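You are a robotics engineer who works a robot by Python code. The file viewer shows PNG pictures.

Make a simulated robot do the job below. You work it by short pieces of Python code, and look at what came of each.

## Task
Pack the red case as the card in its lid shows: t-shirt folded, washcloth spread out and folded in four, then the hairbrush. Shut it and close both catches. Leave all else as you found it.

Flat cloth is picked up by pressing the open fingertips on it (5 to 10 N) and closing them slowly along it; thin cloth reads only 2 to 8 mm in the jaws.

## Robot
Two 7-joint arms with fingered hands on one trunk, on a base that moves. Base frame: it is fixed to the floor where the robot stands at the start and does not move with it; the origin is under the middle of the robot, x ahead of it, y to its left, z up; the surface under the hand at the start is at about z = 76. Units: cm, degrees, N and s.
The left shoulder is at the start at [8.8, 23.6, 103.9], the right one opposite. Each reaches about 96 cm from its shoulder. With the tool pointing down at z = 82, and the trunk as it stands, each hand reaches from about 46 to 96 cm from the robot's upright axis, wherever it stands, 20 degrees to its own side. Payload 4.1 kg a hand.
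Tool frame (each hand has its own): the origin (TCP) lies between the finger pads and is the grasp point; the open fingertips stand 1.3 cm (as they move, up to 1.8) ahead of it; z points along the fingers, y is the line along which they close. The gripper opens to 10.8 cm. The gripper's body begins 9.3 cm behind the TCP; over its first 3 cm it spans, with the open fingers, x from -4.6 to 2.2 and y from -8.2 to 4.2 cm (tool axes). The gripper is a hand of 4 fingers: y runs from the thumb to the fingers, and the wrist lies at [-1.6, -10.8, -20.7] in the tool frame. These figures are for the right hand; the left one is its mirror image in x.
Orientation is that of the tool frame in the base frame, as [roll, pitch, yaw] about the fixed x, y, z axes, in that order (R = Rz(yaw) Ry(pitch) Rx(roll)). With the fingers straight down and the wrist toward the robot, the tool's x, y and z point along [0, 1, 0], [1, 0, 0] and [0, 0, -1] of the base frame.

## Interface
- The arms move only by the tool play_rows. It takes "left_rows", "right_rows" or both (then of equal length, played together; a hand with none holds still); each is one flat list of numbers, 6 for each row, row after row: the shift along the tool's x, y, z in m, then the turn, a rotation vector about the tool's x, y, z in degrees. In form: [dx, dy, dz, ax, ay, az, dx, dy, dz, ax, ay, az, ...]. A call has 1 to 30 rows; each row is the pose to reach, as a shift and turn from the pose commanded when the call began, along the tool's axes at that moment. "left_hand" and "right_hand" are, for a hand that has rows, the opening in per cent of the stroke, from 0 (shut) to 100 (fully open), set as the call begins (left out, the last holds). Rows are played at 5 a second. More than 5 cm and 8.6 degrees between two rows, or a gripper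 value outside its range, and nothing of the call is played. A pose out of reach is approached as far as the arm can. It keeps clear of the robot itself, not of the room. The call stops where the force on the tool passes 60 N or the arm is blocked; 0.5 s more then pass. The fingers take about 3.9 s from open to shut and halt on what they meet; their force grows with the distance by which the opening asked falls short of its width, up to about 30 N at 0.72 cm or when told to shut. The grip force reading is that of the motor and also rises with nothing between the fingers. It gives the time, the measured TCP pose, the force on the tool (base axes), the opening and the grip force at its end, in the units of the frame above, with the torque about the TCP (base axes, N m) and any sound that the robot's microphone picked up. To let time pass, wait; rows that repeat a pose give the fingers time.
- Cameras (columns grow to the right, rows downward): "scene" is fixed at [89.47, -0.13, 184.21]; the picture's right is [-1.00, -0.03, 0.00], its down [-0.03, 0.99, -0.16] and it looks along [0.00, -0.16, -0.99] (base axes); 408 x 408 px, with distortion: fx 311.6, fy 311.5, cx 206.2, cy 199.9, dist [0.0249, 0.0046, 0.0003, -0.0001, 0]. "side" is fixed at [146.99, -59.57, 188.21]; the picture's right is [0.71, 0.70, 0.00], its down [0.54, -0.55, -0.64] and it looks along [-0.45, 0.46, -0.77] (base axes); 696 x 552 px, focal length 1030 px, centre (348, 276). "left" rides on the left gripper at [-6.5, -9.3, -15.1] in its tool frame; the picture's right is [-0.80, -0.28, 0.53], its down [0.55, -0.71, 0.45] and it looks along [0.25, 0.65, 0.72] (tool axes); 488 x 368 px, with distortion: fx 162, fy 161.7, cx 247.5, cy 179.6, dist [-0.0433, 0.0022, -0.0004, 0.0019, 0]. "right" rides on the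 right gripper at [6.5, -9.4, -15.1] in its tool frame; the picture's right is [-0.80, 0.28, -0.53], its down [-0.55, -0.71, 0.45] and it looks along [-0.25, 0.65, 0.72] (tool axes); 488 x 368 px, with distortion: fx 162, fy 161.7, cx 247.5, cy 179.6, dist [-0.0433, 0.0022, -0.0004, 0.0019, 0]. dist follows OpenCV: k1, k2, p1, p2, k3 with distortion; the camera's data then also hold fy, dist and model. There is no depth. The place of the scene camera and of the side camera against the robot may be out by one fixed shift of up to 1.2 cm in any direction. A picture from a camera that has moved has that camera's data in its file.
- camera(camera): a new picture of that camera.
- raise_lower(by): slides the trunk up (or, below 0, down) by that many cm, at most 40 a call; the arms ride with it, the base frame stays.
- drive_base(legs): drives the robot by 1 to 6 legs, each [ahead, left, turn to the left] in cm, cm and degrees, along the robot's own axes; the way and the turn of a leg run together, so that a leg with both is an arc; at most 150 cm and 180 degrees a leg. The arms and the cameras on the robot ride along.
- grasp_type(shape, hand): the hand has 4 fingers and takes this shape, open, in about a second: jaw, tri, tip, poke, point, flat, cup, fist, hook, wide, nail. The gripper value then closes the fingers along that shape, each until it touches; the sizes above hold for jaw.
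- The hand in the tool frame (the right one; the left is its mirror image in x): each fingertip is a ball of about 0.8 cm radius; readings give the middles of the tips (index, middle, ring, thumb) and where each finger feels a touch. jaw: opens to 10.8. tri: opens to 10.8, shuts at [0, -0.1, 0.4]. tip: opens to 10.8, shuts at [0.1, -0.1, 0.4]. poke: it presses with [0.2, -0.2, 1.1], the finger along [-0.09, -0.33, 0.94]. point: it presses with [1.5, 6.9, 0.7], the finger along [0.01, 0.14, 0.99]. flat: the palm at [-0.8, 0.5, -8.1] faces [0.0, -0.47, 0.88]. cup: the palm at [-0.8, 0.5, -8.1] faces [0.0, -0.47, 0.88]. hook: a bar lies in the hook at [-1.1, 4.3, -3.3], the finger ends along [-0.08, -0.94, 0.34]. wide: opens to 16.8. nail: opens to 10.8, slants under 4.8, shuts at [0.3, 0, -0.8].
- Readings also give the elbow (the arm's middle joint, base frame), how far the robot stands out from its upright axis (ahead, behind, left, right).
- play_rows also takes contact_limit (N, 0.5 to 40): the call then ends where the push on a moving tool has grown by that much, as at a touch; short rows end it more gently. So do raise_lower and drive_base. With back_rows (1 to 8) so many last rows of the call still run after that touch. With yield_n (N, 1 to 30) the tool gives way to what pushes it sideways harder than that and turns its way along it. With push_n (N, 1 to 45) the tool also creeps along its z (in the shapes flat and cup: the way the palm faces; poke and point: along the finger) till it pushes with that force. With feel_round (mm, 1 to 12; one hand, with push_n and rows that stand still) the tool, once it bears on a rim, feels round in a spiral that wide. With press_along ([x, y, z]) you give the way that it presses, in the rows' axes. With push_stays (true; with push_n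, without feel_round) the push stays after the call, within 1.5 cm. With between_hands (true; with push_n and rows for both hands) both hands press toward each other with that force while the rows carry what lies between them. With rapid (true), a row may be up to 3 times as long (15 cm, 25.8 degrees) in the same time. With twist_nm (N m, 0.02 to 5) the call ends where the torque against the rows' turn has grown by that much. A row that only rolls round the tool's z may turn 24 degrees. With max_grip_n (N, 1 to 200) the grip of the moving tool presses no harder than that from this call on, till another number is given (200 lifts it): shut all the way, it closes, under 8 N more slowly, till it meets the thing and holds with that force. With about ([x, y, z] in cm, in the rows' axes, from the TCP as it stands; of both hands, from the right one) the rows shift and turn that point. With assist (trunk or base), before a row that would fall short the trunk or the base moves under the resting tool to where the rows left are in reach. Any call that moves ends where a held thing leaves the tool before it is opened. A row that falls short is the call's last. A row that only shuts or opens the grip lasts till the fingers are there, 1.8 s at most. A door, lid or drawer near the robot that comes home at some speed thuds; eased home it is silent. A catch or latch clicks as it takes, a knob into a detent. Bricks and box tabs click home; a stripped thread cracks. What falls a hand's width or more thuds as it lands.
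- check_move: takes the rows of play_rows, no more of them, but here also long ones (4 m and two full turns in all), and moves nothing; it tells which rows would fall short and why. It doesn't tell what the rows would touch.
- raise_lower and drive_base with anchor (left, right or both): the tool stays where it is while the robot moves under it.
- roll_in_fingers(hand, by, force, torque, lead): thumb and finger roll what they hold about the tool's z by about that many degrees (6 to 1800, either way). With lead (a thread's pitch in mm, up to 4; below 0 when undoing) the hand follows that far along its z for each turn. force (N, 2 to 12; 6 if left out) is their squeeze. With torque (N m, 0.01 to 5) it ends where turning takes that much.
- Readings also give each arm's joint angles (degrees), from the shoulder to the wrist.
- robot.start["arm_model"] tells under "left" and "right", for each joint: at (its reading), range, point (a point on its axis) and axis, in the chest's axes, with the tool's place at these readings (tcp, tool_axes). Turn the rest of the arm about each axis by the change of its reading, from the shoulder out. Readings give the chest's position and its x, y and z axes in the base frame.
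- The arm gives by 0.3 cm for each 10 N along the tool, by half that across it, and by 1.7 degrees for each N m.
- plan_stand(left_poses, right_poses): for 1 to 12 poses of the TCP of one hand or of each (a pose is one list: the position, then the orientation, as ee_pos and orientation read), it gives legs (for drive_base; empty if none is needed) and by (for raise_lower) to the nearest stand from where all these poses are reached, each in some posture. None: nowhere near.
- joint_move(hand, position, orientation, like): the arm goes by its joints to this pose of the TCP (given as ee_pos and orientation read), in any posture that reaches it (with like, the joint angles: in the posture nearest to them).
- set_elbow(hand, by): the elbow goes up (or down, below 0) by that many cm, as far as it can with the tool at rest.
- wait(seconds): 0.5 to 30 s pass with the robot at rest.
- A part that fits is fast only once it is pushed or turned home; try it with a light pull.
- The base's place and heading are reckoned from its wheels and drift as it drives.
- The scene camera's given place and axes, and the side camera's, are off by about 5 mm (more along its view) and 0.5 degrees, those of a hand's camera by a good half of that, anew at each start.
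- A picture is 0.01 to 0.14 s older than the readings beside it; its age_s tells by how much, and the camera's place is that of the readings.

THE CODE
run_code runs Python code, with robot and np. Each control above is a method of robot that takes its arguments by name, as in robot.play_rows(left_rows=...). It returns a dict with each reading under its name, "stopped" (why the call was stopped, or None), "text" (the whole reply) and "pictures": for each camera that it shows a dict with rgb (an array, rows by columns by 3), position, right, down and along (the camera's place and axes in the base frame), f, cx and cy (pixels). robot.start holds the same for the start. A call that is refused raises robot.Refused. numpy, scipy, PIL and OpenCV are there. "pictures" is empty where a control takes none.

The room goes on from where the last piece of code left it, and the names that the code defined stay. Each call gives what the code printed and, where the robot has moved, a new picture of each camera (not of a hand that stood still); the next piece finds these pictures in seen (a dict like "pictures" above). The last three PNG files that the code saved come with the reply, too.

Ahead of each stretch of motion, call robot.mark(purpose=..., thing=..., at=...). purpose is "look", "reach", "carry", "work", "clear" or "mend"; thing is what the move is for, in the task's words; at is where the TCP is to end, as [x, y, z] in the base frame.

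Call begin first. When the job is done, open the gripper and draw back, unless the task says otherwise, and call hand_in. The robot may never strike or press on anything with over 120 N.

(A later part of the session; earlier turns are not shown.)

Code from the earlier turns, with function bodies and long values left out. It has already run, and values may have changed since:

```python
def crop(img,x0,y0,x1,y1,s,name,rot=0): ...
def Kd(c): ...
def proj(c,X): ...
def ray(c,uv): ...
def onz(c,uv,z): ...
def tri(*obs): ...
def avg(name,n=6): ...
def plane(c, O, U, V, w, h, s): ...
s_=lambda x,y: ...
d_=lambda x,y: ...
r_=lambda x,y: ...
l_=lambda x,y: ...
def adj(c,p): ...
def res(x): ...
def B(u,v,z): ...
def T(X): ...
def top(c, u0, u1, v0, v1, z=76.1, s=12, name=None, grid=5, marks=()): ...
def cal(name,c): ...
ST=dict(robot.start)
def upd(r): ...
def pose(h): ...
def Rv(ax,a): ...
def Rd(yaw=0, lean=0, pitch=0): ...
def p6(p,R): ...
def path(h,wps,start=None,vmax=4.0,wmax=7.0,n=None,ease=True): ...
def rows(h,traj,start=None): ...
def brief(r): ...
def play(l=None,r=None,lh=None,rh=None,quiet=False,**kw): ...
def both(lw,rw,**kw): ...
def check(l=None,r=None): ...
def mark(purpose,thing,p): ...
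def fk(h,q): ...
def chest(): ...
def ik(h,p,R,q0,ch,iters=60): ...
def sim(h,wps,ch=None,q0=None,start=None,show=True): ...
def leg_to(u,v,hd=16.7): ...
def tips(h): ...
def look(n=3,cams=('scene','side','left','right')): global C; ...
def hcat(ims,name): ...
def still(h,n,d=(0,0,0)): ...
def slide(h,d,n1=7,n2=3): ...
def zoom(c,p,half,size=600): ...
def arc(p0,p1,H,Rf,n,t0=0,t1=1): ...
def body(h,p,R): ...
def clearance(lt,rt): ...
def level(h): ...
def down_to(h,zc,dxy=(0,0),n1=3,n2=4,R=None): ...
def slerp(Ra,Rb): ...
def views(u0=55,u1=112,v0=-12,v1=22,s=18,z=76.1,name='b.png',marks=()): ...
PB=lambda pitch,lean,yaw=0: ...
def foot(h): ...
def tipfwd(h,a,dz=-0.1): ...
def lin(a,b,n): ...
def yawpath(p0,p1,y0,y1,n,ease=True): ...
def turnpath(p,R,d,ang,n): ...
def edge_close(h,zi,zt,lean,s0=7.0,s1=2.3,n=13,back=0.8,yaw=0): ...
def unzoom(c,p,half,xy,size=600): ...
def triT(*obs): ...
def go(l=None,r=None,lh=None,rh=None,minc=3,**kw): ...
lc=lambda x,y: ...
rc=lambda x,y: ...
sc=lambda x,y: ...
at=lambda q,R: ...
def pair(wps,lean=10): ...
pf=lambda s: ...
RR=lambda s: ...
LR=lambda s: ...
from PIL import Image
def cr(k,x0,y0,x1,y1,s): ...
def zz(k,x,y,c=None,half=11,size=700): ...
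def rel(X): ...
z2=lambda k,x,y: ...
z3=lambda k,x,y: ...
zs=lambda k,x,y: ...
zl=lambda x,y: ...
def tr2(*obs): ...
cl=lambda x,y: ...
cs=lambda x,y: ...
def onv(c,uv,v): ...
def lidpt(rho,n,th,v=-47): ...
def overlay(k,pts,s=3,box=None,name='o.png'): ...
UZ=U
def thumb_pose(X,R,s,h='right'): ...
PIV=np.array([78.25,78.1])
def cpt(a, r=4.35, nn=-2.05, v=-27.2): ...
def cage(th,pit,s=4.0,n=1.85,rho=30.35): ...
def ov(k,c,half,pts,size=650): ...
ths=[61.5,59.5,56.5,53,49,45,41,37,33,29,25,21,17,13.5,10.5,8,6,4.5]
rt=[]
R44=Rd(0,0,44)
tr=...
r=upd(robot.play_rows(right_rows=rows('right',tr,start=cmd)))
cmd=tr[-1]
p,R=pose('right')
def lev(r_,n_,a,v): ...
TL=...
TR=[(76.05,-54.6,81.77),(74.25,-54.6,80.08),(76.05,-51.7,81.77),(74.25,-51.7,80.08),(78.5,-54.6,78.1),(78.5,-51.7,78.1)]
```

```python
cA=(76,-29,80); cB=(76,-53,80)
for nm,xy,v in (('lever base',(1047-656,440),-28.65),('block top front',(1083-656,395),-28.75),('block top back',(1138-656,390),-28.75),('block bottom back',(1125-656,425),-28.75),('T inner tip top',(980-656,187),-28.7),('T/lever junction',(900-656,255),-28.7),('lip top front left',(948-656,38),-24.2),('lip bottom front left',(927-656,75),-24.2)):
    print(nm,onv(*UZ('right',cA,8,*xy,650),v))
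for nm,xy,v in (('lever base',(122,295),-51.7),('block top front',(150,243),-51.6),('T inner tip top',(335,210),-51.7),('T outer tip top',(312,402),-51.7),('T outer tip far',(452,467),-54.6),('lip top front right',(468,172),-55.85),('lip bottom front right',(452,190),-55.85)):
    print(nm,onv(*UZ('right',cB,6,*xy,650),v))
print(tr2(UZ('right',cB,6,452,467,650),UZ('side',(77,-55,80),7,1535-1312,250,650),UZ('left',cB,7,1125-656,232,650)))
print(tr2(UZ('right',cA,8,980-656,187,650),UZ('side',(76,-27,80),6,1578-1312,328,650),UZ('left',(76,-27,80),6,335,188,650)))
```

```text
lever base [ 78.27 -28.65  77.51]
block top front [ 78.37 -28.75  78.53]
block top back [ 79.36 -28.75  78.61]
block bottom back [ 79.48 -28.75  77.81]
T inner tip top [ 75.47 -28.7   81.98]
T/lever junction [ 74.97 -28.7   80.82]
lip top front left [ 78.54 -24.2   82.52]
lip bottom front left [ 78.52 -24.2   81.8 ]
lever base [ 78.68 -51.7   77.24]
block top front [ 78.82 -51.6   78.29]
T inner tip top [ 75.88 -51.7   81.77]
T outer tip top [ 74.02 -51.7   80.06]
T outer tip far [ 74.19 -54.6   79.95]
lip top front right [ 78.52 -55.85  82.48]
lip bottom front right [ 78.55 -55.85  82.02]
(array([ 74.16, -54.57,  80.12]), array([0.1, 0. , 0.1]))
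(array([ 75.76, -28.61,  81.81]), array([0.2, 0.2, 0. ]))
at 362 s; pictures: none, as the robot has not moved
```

```python
def cball(a,piv,v): 
    a=np.radians(a); return np.array([piv[0]-5.06*np.sin(a)-0.78,v,piv[1]+5.06*np.cos(a)-0.45])
PL=(78.5,77.5); PR=(78.65,77.45)
RcL=Rd(-25,0,41)
pre=cball(60.4,PL,-27.2)-[0.9,0,0.35]
lt=path('left',[thumb_pose(pre+[-0.6,0.8,3.2],Rd(-29,0,37),7,'left'),thumb_pose(pre,RcL,8,'left')],n=9)
q,w=sim('left',lt[2::3]+[thumb_pose(cball(10,PL,-27.2),RcL,8,'left')])
p,R=pose('right'); rt=path('right',[(p+[-0.35,0,-0.85],R)],n=9)
mark('reach','left catch',lt[-1][0])
r=go(lt,rt,60,None)
if r:
    look(3); print(tips('left')[[0,1,3]],tips('right')[[0,3]],pre)
    hcat([ov('left',(75,-27,80),6,[tips('left')[3]]),ov('side',(75,-27,81),7,[tips('left')[3]]),ov('right',(78,-45,82),10,[tips('right')[0]])],'a.png')
```

```text
left [ 74.01 -26.81  85.9 ] err 0.00 margin 9 [ 31.  68. -64. 135. -16. -40.  81.] elb [43. 16. 99.] wr [ 58. -15.  97.]
left [ 74.04 -28.09  84.35] err 0.00 margin 12 [ 25.  61. -62. 132. -27. -44.  84.] elb [42. 14. 94.] wr [ 56. -17.  94.]
left [ 74.85 -28.61  82.07] err 0.00 margin 17 [ 21.  56. -60. 127. -35. -44.  86.] elb [41. 12. 90.] wr [ 56. -18.  91.]
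left [ 79.28 -28.61  84.91] err 0.00 margin 18 [ 28.  57. -59. 125. -27. -43.  84.] elb [44. 12. 92.] wr [ 60. -18.  93.]
min clearance 10 rows 9
t 364.3 stopped: None
  left [ 74.83 -28.65  82.1 ] F [-1.92 -0.47  0.2 ] w 6.37 gf 0.1 q [20.1, 56.1, -59.5, 127.6, -35.2, -43.4, 85.6] elb [40.54 11.95 89.8 ]
  right [ 80.13 -47.15  82.11] F [-1.65 -0.97  4.  ] w 4.94 gf 0.1 q [27.9, 27.9, -63.8, 115.1, -42.1, -77.8, 79.6] elb [ 47.1  -79.28  80.9 ]
   right_touch [[0.03, 2.97, 0.89], None, None, None]
[[ 77.35 -30.91  84.49]
 [ 78.27 -29.29  84.45]
 [ 72.49 -27.11  79.24]] [[ 82.88 -47.16  84.14]
 [ 78.04 -47.49  79.73]] [ 72.42 -27.2   79.2 ]
at 364 s; pictures: scene, right, left, side, a.png
```

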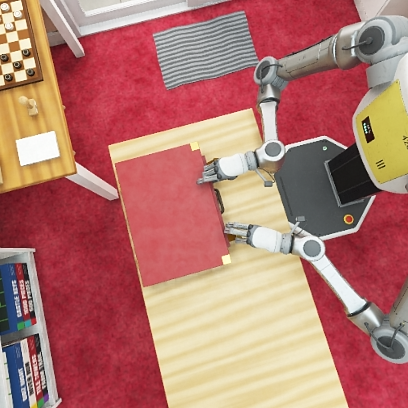

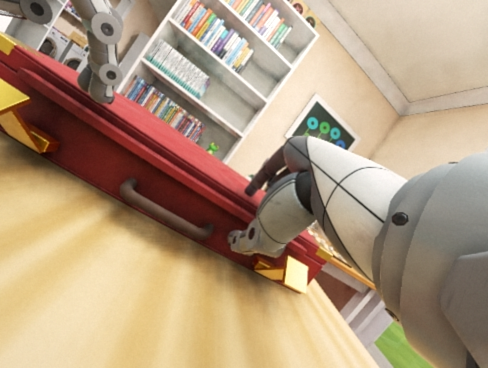

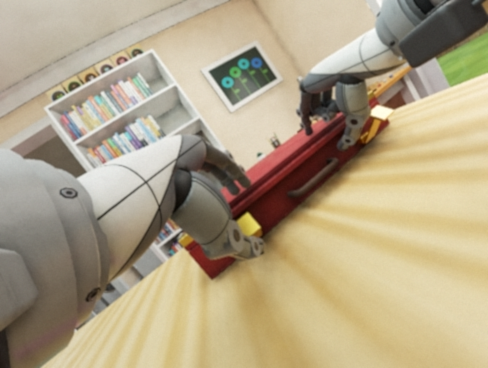

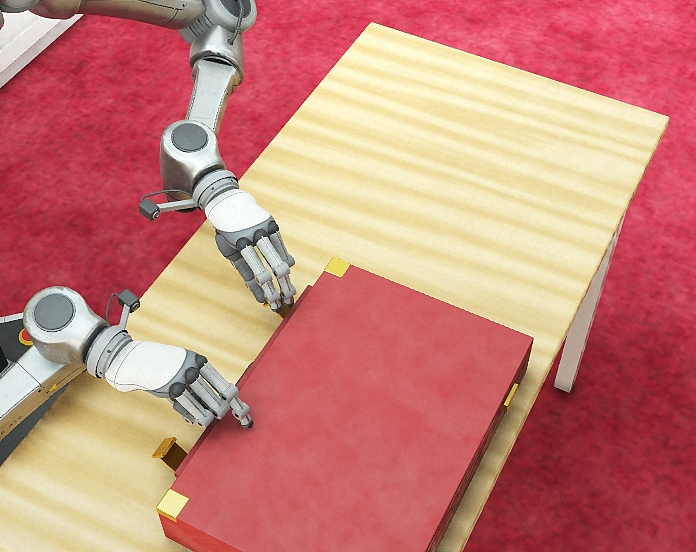

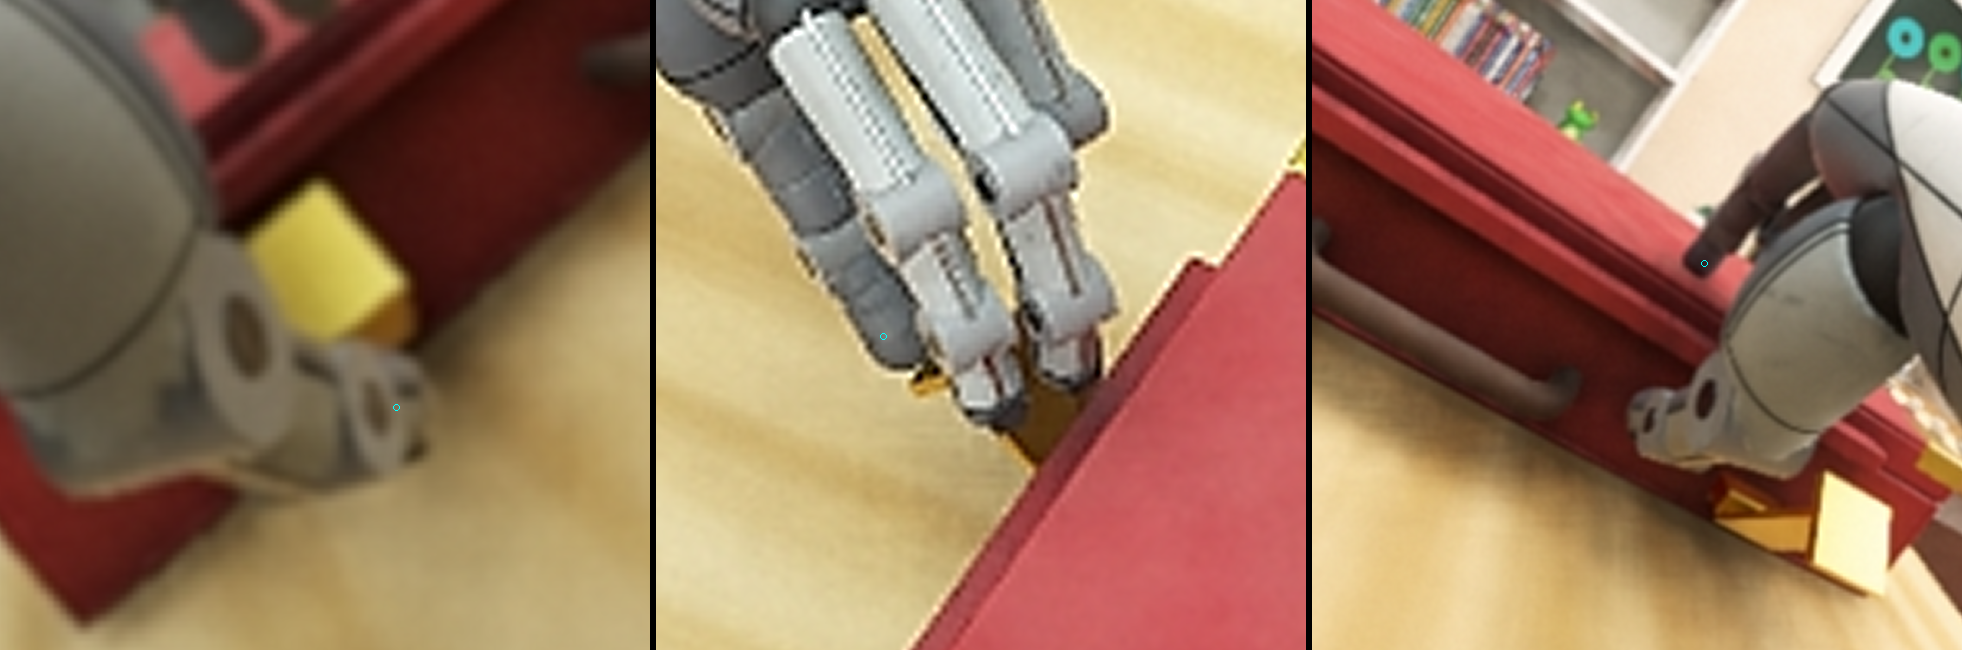

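```python
lt=[thumb_pose(cball(a,PL,-27.2),RcL,8,'left') for a in (63,58,52,45,38,31,25,20,16,13,11)]
mark('work','left catch',lt[-1][0])
r=go(lt,None,contact_limit=16)
if r:
    print(r['text'].split('chest axes')[1])
    look(3); print(tips('left')[[0,1,3]],cball(11,PL,-27.2))
    hcat([ov('left',(77,-27,81),6,[tips('left')[3]]),ov('side',(77,-27,82),7,[tips('left')[3]]),ov('right',(77,-29,81),7,[tips('left')[3]])],'a.png')
```

```text
min clearance 9 rows 11
t 367.3 stopped: None
  left [ 79.11 -28.64  84.82] F [-7.79  0.14 -1.9 ] w 6.67 gf 0.1 q [27.4, 56.4, -59.5, 125.8, -27.4, -44.8, 84.2] elb [44.26 11.46 91.7 ]
  right [ 80.19 -47.17  82.15] F [ 0.42 -1.38  5.1 ] w 4.91 gf 0.1 q [28.0, 27.9, -63.7, 115.0, -42.1, -77.8, 79.6] elb [ 47.1  -79.28  80.9 ]
   left_touch [None, None, None, [0.56, -3.84, -0.25]]
   right_touch [[0.07, 2.78, 0.85], None, None, None]
   heard click
: [[0.9593, 0.2823, -0.0025], [-0.2823, 0.9593, -0.0007], [0.0022, 0.0014, 1.0]]
heard: click
stops so far: 1
[[ 81.67 -30.86  87.19]
 [ 82.56 -29.23  87.16]
 [ 76.46 -26.89  81.71]] [ 76.75 -27.2   82.02]
at 367 s; pictures: scene, left, side, a.png
```

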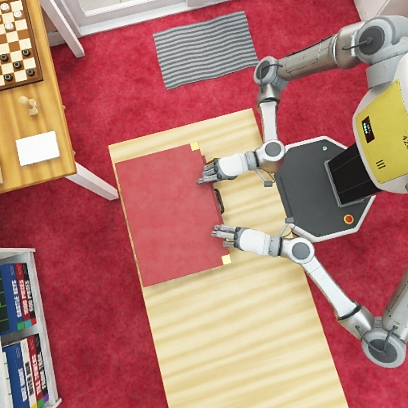

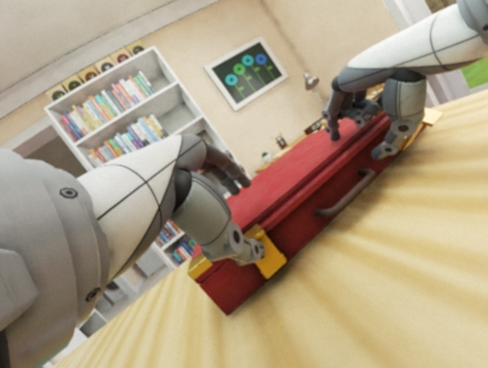

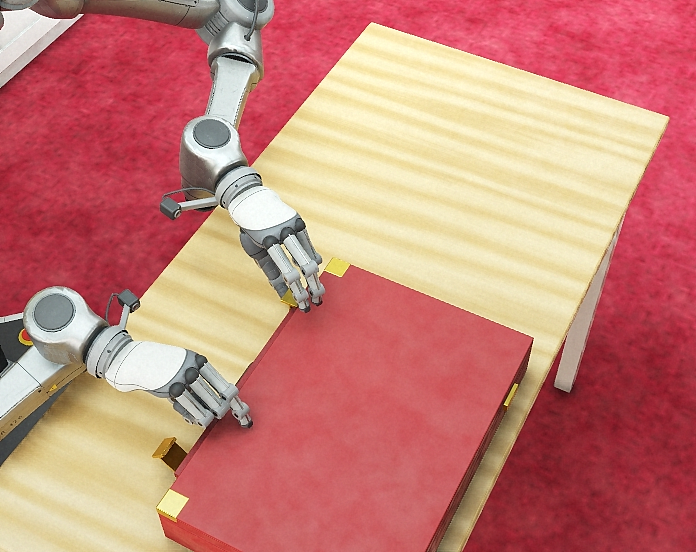

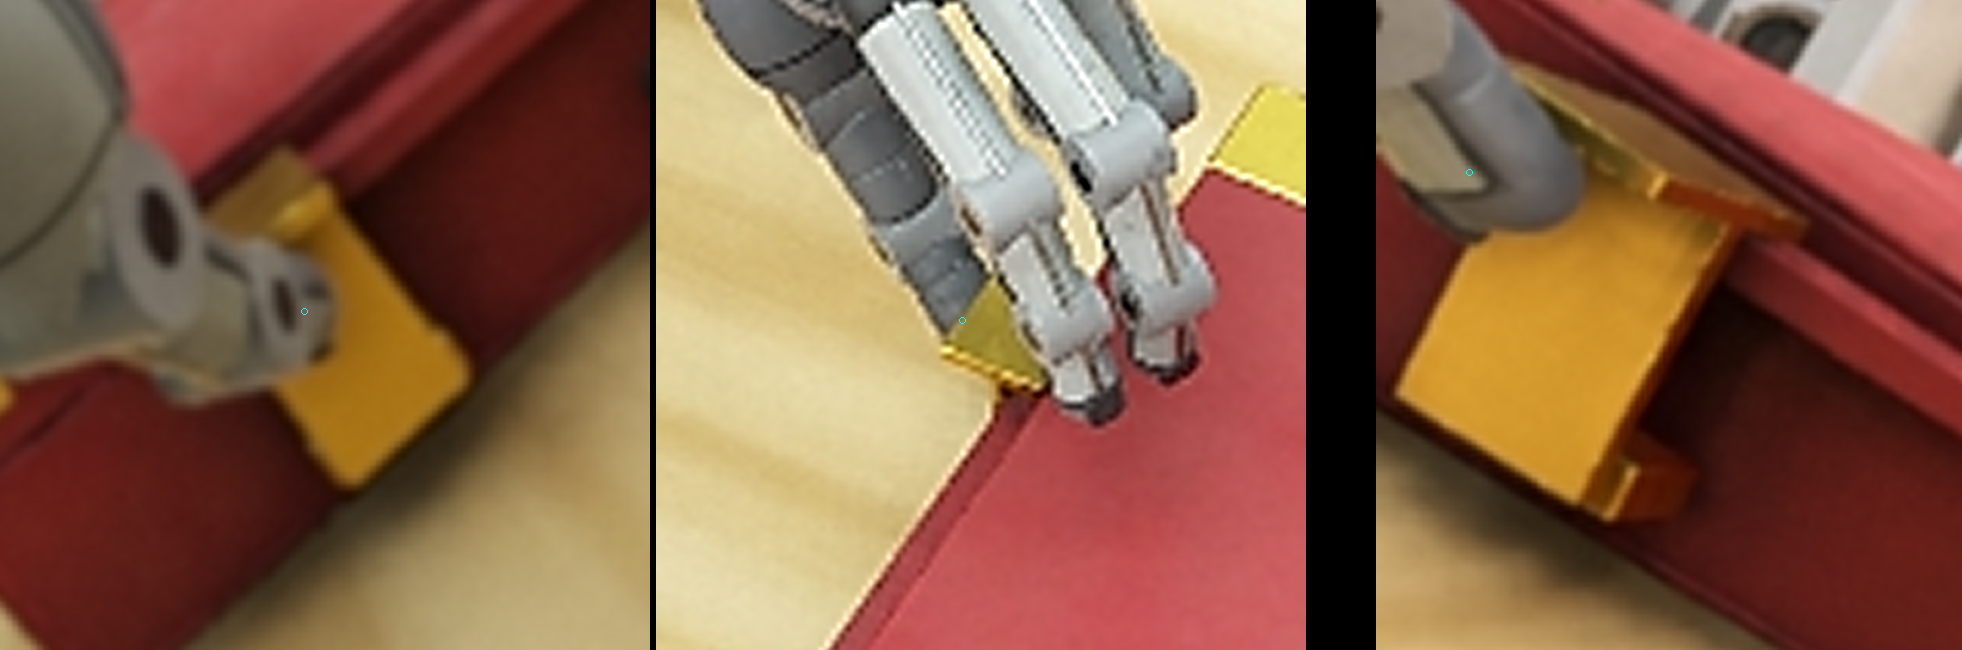

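```python
RcR=Rd(15,0,41)
preR=cball(60.4,PR,-53.15)-[0.9,0,0.35]
rt=path('right',[thumb_pose((77.5,-47.4,80.5),Rd(0,0,44),6.8),thumb_pose((74,-47.9,80.3),Rd(5,0,43),8),thumb_pose((72.4,-50.6,79.7),Rd(11,0,42),8),thumb_pose(preR,RcR,8)],n=11)
Rh=Rd(-22,0,20); endL=thumb_pose((75.4,-27.2,81.25),Rh,8,'left')
print([ (endL[0]+Rh@np.array(f)).round(2) for f in ST['left_fingertips']])
lt=path('left',[thumb_pose((75.6,-27.1,81.6),Rd(-24,0,37),8,'left'),endL],n=11)
q,w=sim('left',lt[2::4]+[endL]); q,w=sim('right',rt[2::4]+[thumb_pose(cball(10,PR,-53.15),RcR,8)])
mark('reach','right catch',rt[-1][0])
r=go(lt,rt,None,60)
if r:
    print(r['text'].split('chest axes')[1])
    look(3); print(tips('left')[[0,1,3]],tips('right')[[0,3]],preR)
    hcat([ov('right',(75,-53,80),6,[tips('right')[3]]),ov('side',(75,-53,81),7,[tips('right')[3]]),ov('left',(78,-28,82),7,[tips('left')[0]])],'a.png')
```

```text
[array([ 81.93, -31.14,  83.98]), array([ 82.73, -29.46,  83.89]), array([ 77.18, -25.26,  88.31]), array([ 75.12, -26.83,  81.15])]
left [ 78.24 -28.55  84.2 ] err 0.00 margin 16 [ 30.  58. -63. 128. -21. -49.  82.] elb [45. 12. 93.] wr [ 60. -19.  94.]
left [ 78.33 -28.6   83.31] err 0.00 margin 14 [ 38.  59. -67. 130.  -6. -56.  78.] elb [48. 11. 96.] wr [ 61. -20.  97.]
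left [ 78.69 -28.8   82.93] err 0.00 margin 14 [ 44.  59. -69. 130.   5. -60.  76.] elb [51. 11. 98.] wr [ 63. -21.  99.]
left [ 78.69 -28.8   82.93] err 0.00 margin 14 [ 44.  59. -69. 130.   5. -60.  76.] elb [51. 11. 98.] wr [ 63. -21.  99.]
right [ 78.64 -47.2   83.21] err 0.00 margin 25 [ 27.  29. -64. 119. -40. -78.  77.] elb [ 47. -80.  81.] wr [ 57. -50.  91.]
right [ 75.2  -49.09  82.82] err 0.00 margin 18 [ 24.  37. -64. 126. -38. -71.  77.] elb [ 44. -85.  82.] wr [ 54. -54.  91.]
right [ 75.21 -52.18  82.02] err 0.00 margin 17 [ 22.  46. -62. 127. -35. -60.  80.] elb [ 42. -90.  85.] wr [ 55. -59.  91.]
right [ 79.63 -52.18  84.86] err 0.00 margin 17 [ 28.  46. -60. 125. -27. -60.  79.] elb [ 46. -90.  87.] wr [ 59. -59.  93.]
min clearance 9 rows 11
t 370.7 stopped: None
  left [ 78.7  -28.78  83.34] F [-4.28  0.34  5.  ] w 6.35 gf 0.1 q [43.1, 59.0, -68.1, 131.3, 4.8, -60.1, 75.3] elb [50.64 10.8  97.9 ]
  right [ 75.2  -52.12  81.91] F [ 0.43 -0.65  1.1 ] w 6.29 gf 0.1 q [22.9, 46.4, -63.7, 127.8, -35.9, -61.4, 81.6] elb [ 42.56 -90.24  85.8 ]
   left_touch [None, [1.13, 3.9, 1.34], None, None]
: [[0.9593, 0.2824, -0.0021], [-0.2824, 0.9593, -0.0001], [0.002, 0.0007, 1.0]]
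stops so far: 1
[[ 81.92 -31.14  84.43]
 [ 82.73 -29.46  84.35]
 [ 75.36 -27.    81.6 ]] [[ 78.28 -51.3   84.15]
 [ 72.53 -53.22  79.01]] [ 72.57 -53.15  79.15]
at 371 s; pictures: scene, right, left, side, a.png
```

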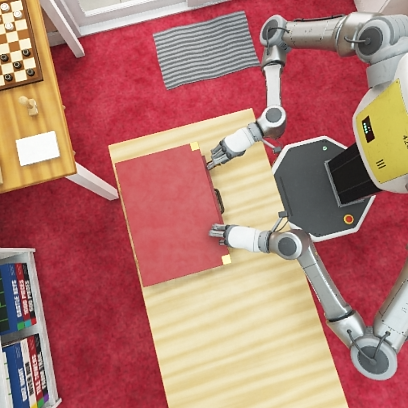

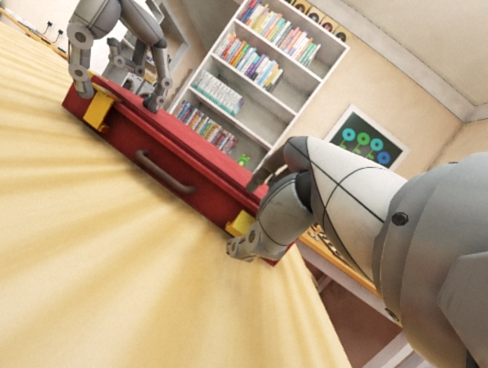

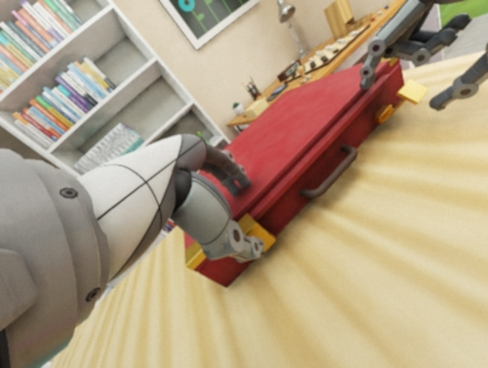

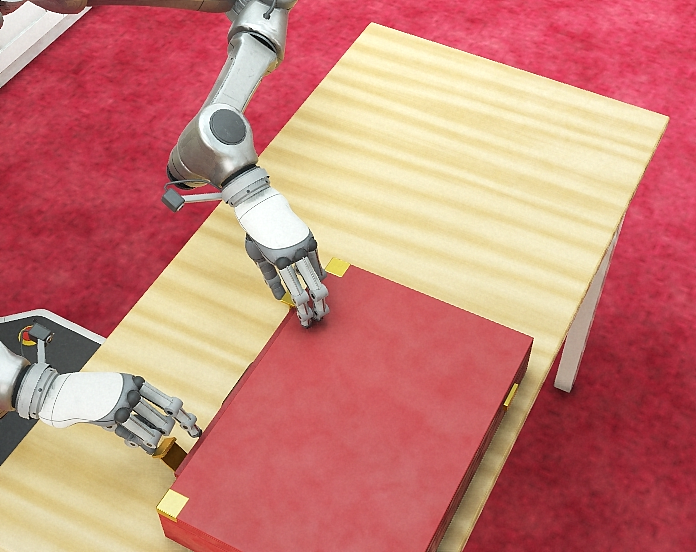

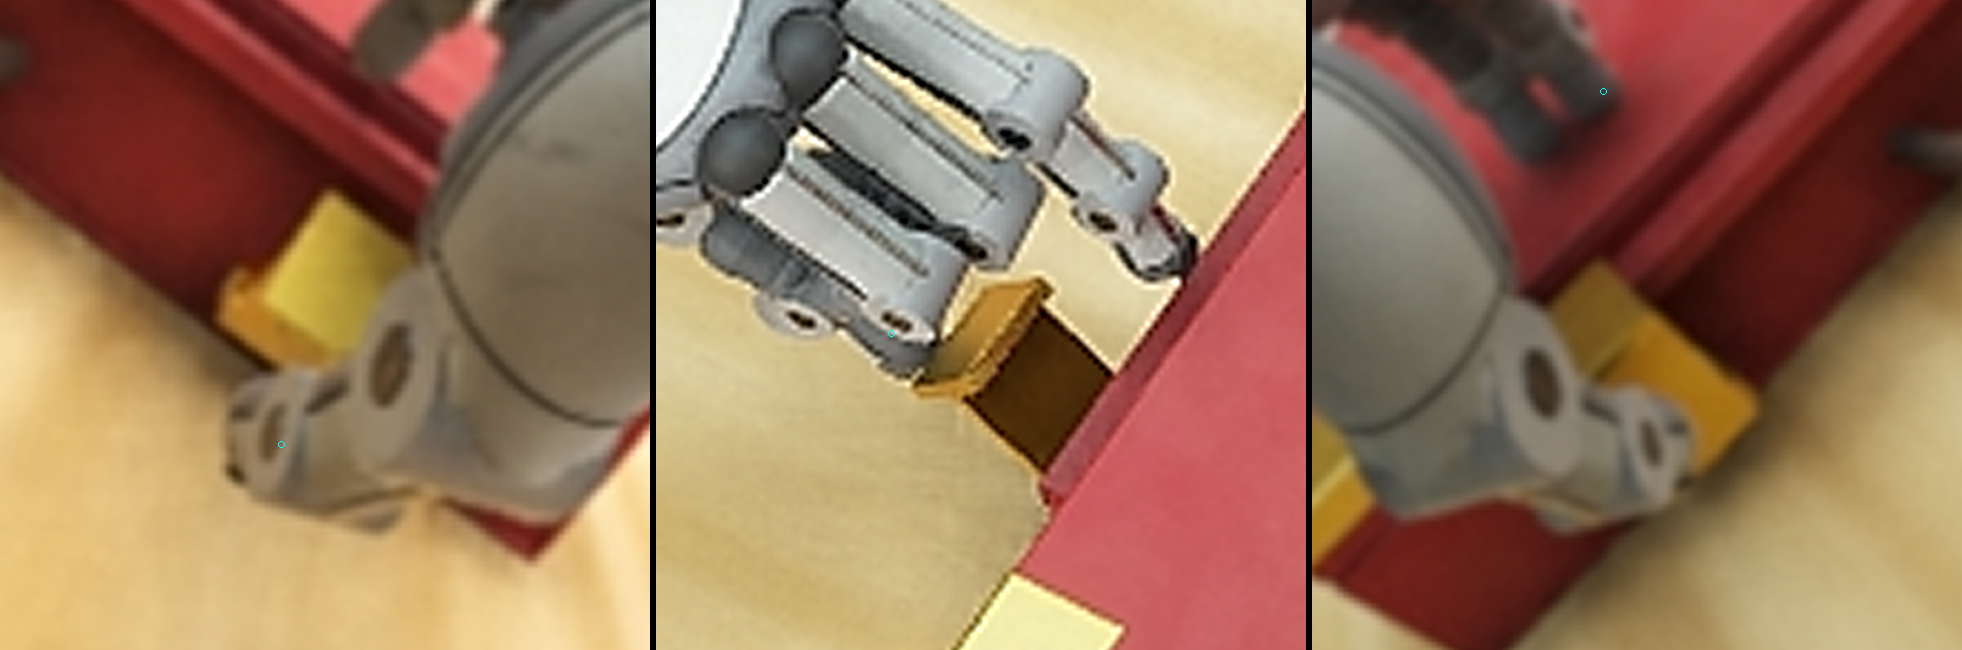

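```python
rt=[thumb_pose(cball(a,PR,-53.15)+[0,0,0.08],RcR,8) for a in (63,58,52,45,38,31,25,20,16,13,11.5)]
mark('work','right catch',rt[-1][0])
r=go(None,rt,contact_limit=16)
if r:
    print(r['text'].split('chest axes')[1])
    look(3); print(tips('right')[[0,3]],cball(11.5,PR,-53.15))
    hcat([ov('right',(77,-53,81),6,[tips('right')[3]]),ov('side',(77,-53,82),7,[tips('right')[3]]),ov('left',(77,-53,81),7,[tips('right')[3]])],'a.png')
```

```text
min clearance 16 rows 11
t 373.7 stopped: None
  left [ 78.77 -28.77  83.29] F [-0.39  0.43  5.4 ] w 6.43 gf 0.1 q [43.1, 58.9, -68.1, 131.2, 4.8, -60.1, 75.3] elb [50.64 10.8  98.  ]
  right [ 79.54 -52.16  84.86] F [-3.69  0.58  0.4 ] w 6.7 gf 0.1 q [29.2, 46.9, -61.6, 126.0, -28.1, -61.1, 80.5] elb [ 46.19 -89.97  88.  ]
   left_touch [None, [1.06, 4.04, 1.26], None, None]
   right_touch [None, None, None, [-0.5, -3.76, -0.16]]
   heard click
: [[0.9593, 0.2824, -0.0026], [-0.2824, 0.9593, -0.0001], [0.0025, 0.0009, 1.0]]
heard: click
stops so far: 1
[[ 82.62 -51.34  87.09]
 [ 76.67 -53.39  81.88]] [ 76.86 -53.15  81.96]
at 374 s; pictures: scene, right, side, a.png
```

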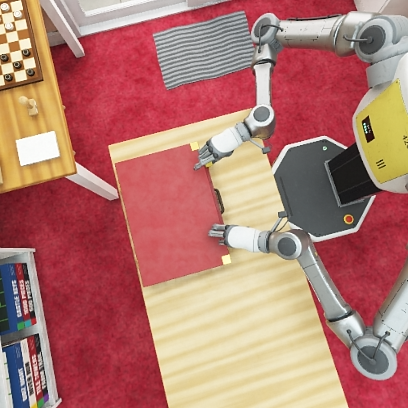

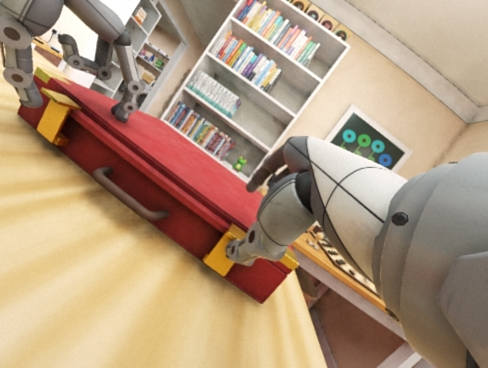

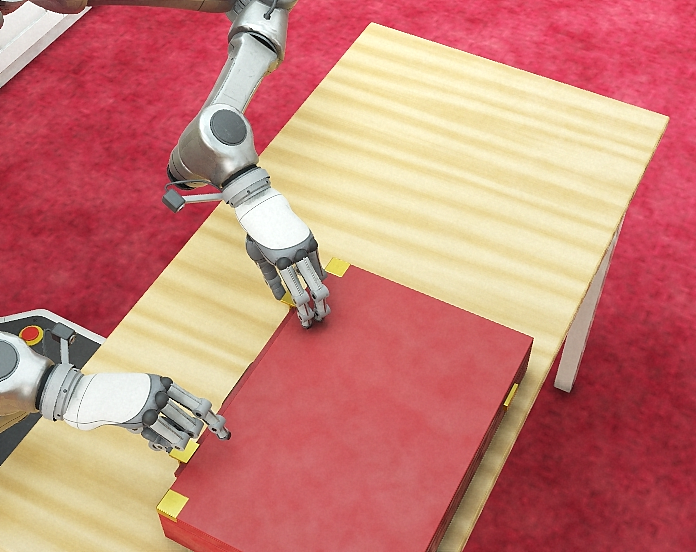

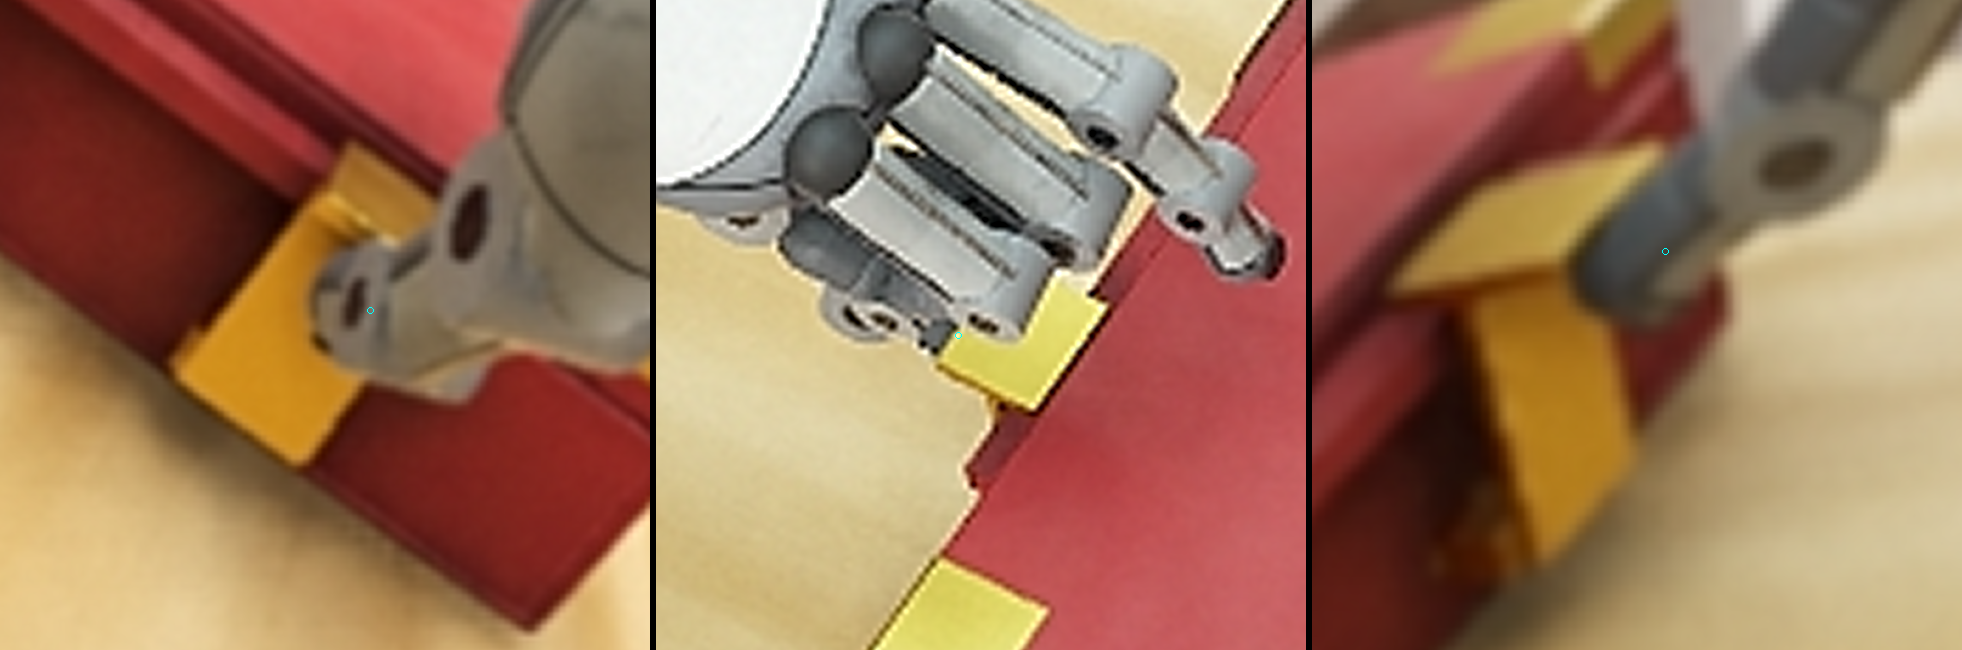

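```python
pl,Rl=pose('left'); pr,Rr2=pose('right')
lt=path('left',[(pl+[-1.0,0.3,1.6],Rl),(pl+[-2.5,4,7],Rd(-28,0,20)),((75,-14,96),Rd(-35,0,15))],n=12)
rt=path('right',[(pr+[-1.8,-0.3,0.3],Rr2),(pr+[-3,-4,5.5],Rd(22,0,32)),((75,-67,96),Rd(35,0,15))],n=12)
q,w=sim('left',lt[2::3]); q,w=sim('right',rt[2::3])
mark('clear','red case',rt[-1][0])
r=go(lt,rt,100,100)
if r:
    print(r['text'].split('chest axes')[1])
    look(6)
    hcat([zoom(C['side'],(78,-27,81),6,650),zoom(C['side'],(78,-53,81),6,650)],'a.png')
    hcat([zoom(C['left'],(78,-27,81),7,480),zoom(C['left'],(78,-53,81),7,480),zoom(C['right'],(78,-27,81),7,480),zoom(C['right'],(78,-53,81),7,480)],'b.png')
    views(70,114,-66,-14,13,83.4,'v1.png')
```

```text
left [ 77.12 -27.62  86.8 ] err 0.00 margin 8 [ 45.  64. -67. 136.  10. -59.  74.] elb [ 50.  13. 101.] wr [ 62. -19. 102.]
left [ 76.   -23.51  91.37] err 0.00 margin 4 [ 48.  77. -64. 140.  21. -49.  70.] elb [ 46.  16. 108.] wr [ 62. -14. 107.]
left [ 75.25 -18.22  94.6 ] err 0.00 margin 4 [ 53.  90. -65. 140.  36. -36.  60.] elb [ 41.  18. 115.] wr [ 62.  -8. 111.]
left [ 75. -14.  96.] err 0.00 margin 5 [ 58.  97. -68. 138.  52. -28.  47.] elb [ 38.  19. 119.] wr [ 63.  -4. 113.]
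right [ 77.14 -53.35  86.52] err 0.00 margin 12 [ 30.  52. -61. 132. -21. -62.  78.] elb [ 46. -92.  90.] wr [ 57. -61.  96.]
right [ 76.24 -57.57  91.53] err 0.00 margin 4 [ 38.  68. -58. 140.   3. -55.  74.] elb [ 46. -98. 101.] wr [ 59. -67. 104.]
right [ 75.41 -62.84  94.66] err 0.00 margin 3 [ 47.  85. -59. 141.  28. -41.  65.] elb [  42. -101.  112.] wr [ 61. -73. 110.]
right [ 75. -67.  96.] err 0.00 margin 4 [ 56.  93. -64. 139.  50. -32.  49.] elb [  39. -102.  117.] wr [ 63. -77. 113.]
min clearance 17 rows 12
t 376.6 stopped: None
  left [ 75.12 -14.06  95.82] F [-1.33 -2.   -0.5 ] w 10.45 gf 0.1 q [56.3, 97.4, -66.0, 138.8, 52.6, -28.6, 46.4] elb [ 37.83  18.93 118.9 ]
  right [ 75.15 -67.02  96.09] F [-0.5   0.78  1.2 ] w 10.07 gf 0.0 q [54.0, 93.5, -61.2, 139.4, 51.7, -33.1, 47.9] elb [  38.99 -101.79  117.2 ]
: [[0.9593, 0.2823, -0.0027], [-0.2823, 0.9593, 0.0], [0.0025, 0.0008, 1.0]]
stops so far: 1
at 392 s; pictures: scene, right, left, side, a.png, b.png, v1.png
```

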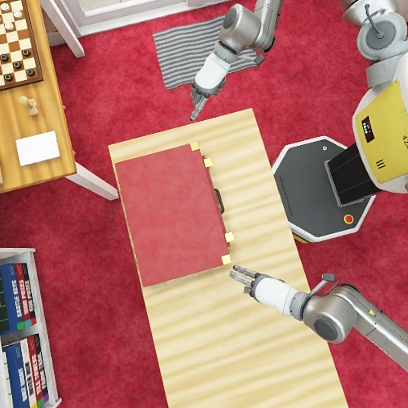

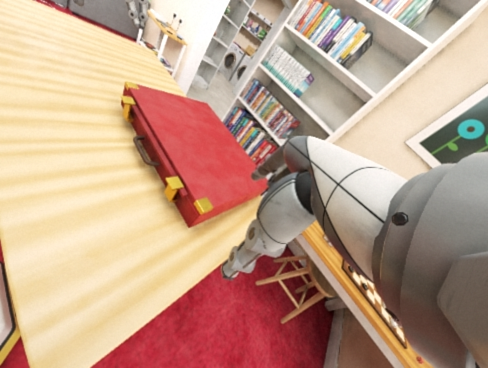

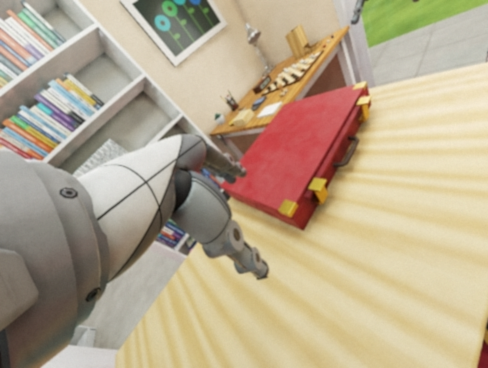

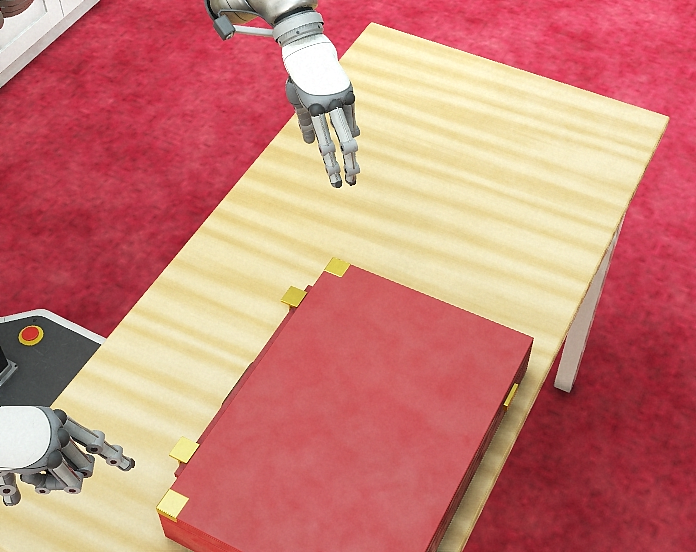

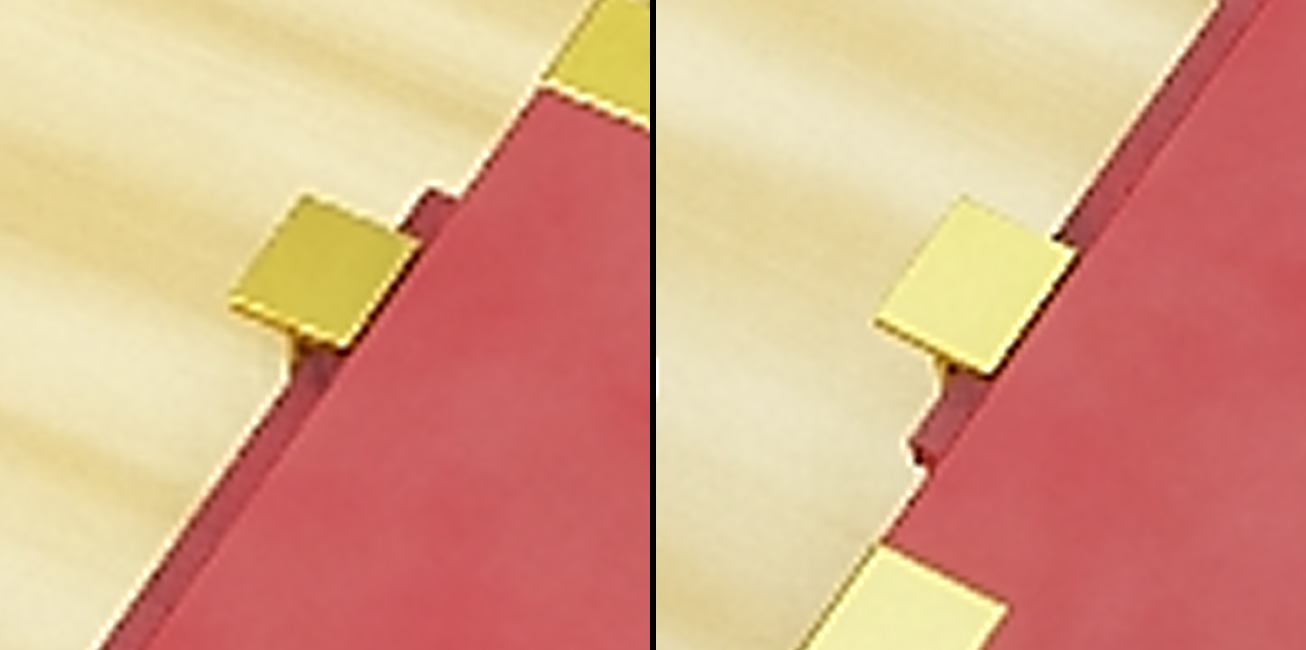

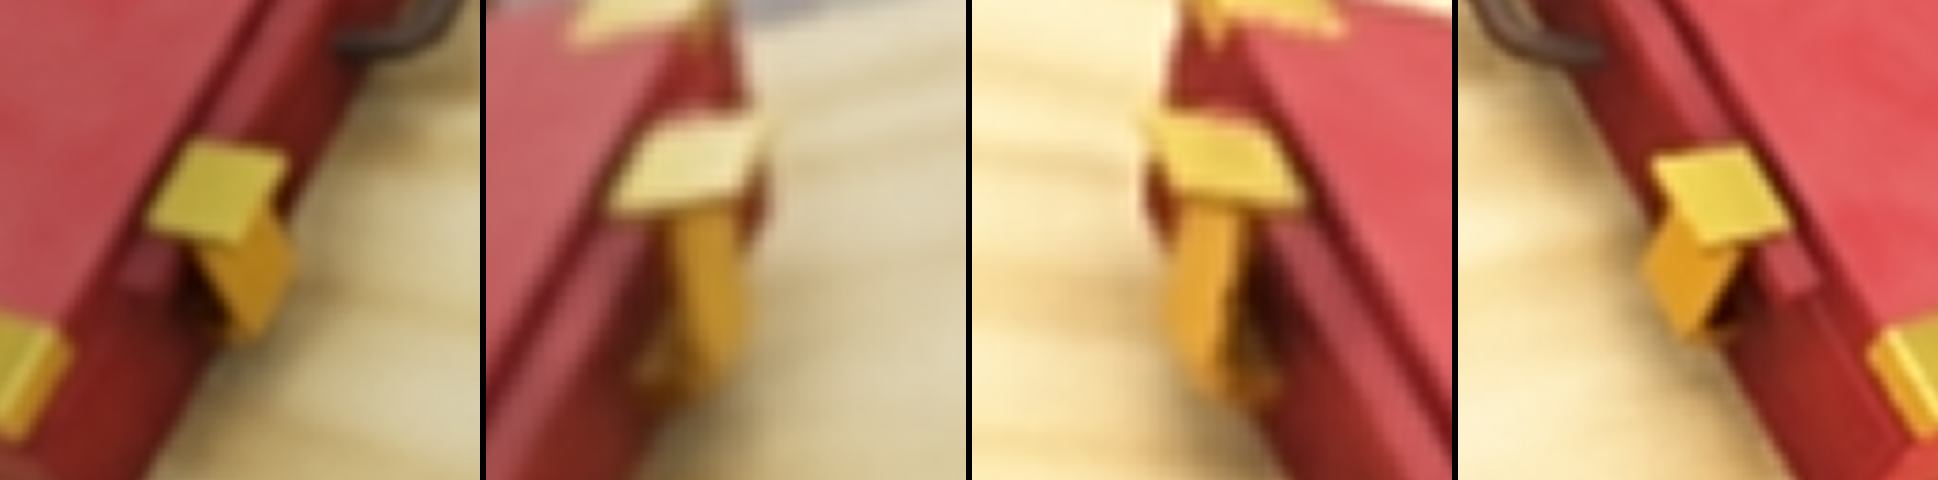

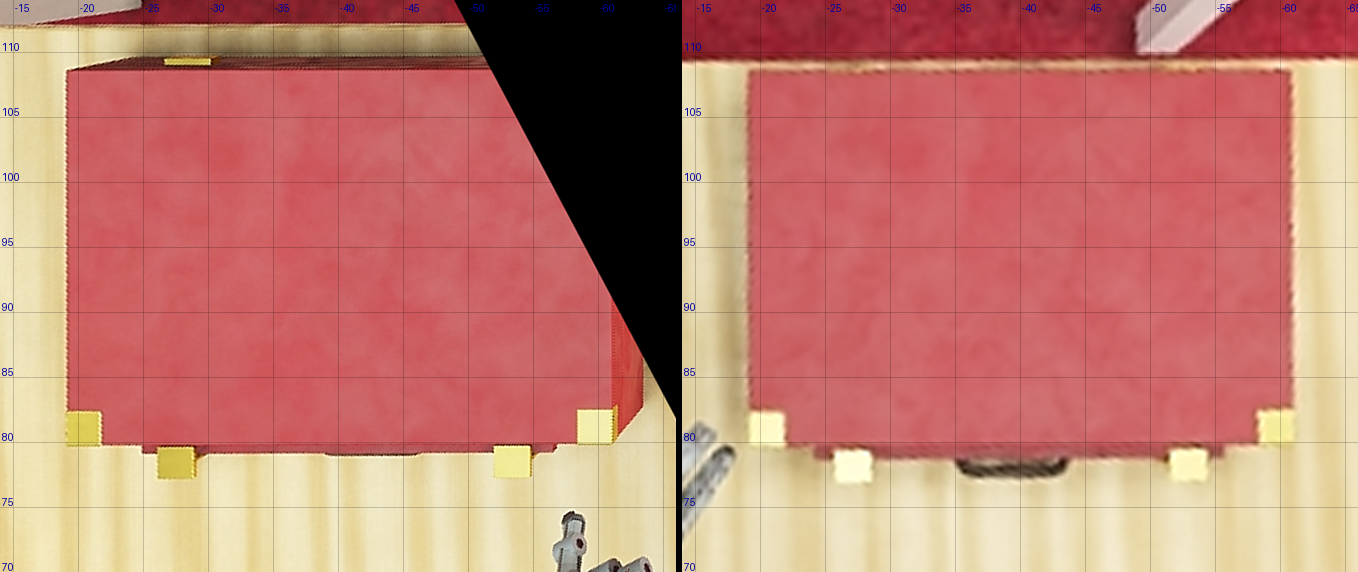

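Request:
hand_in()

```text
Handed in.
```

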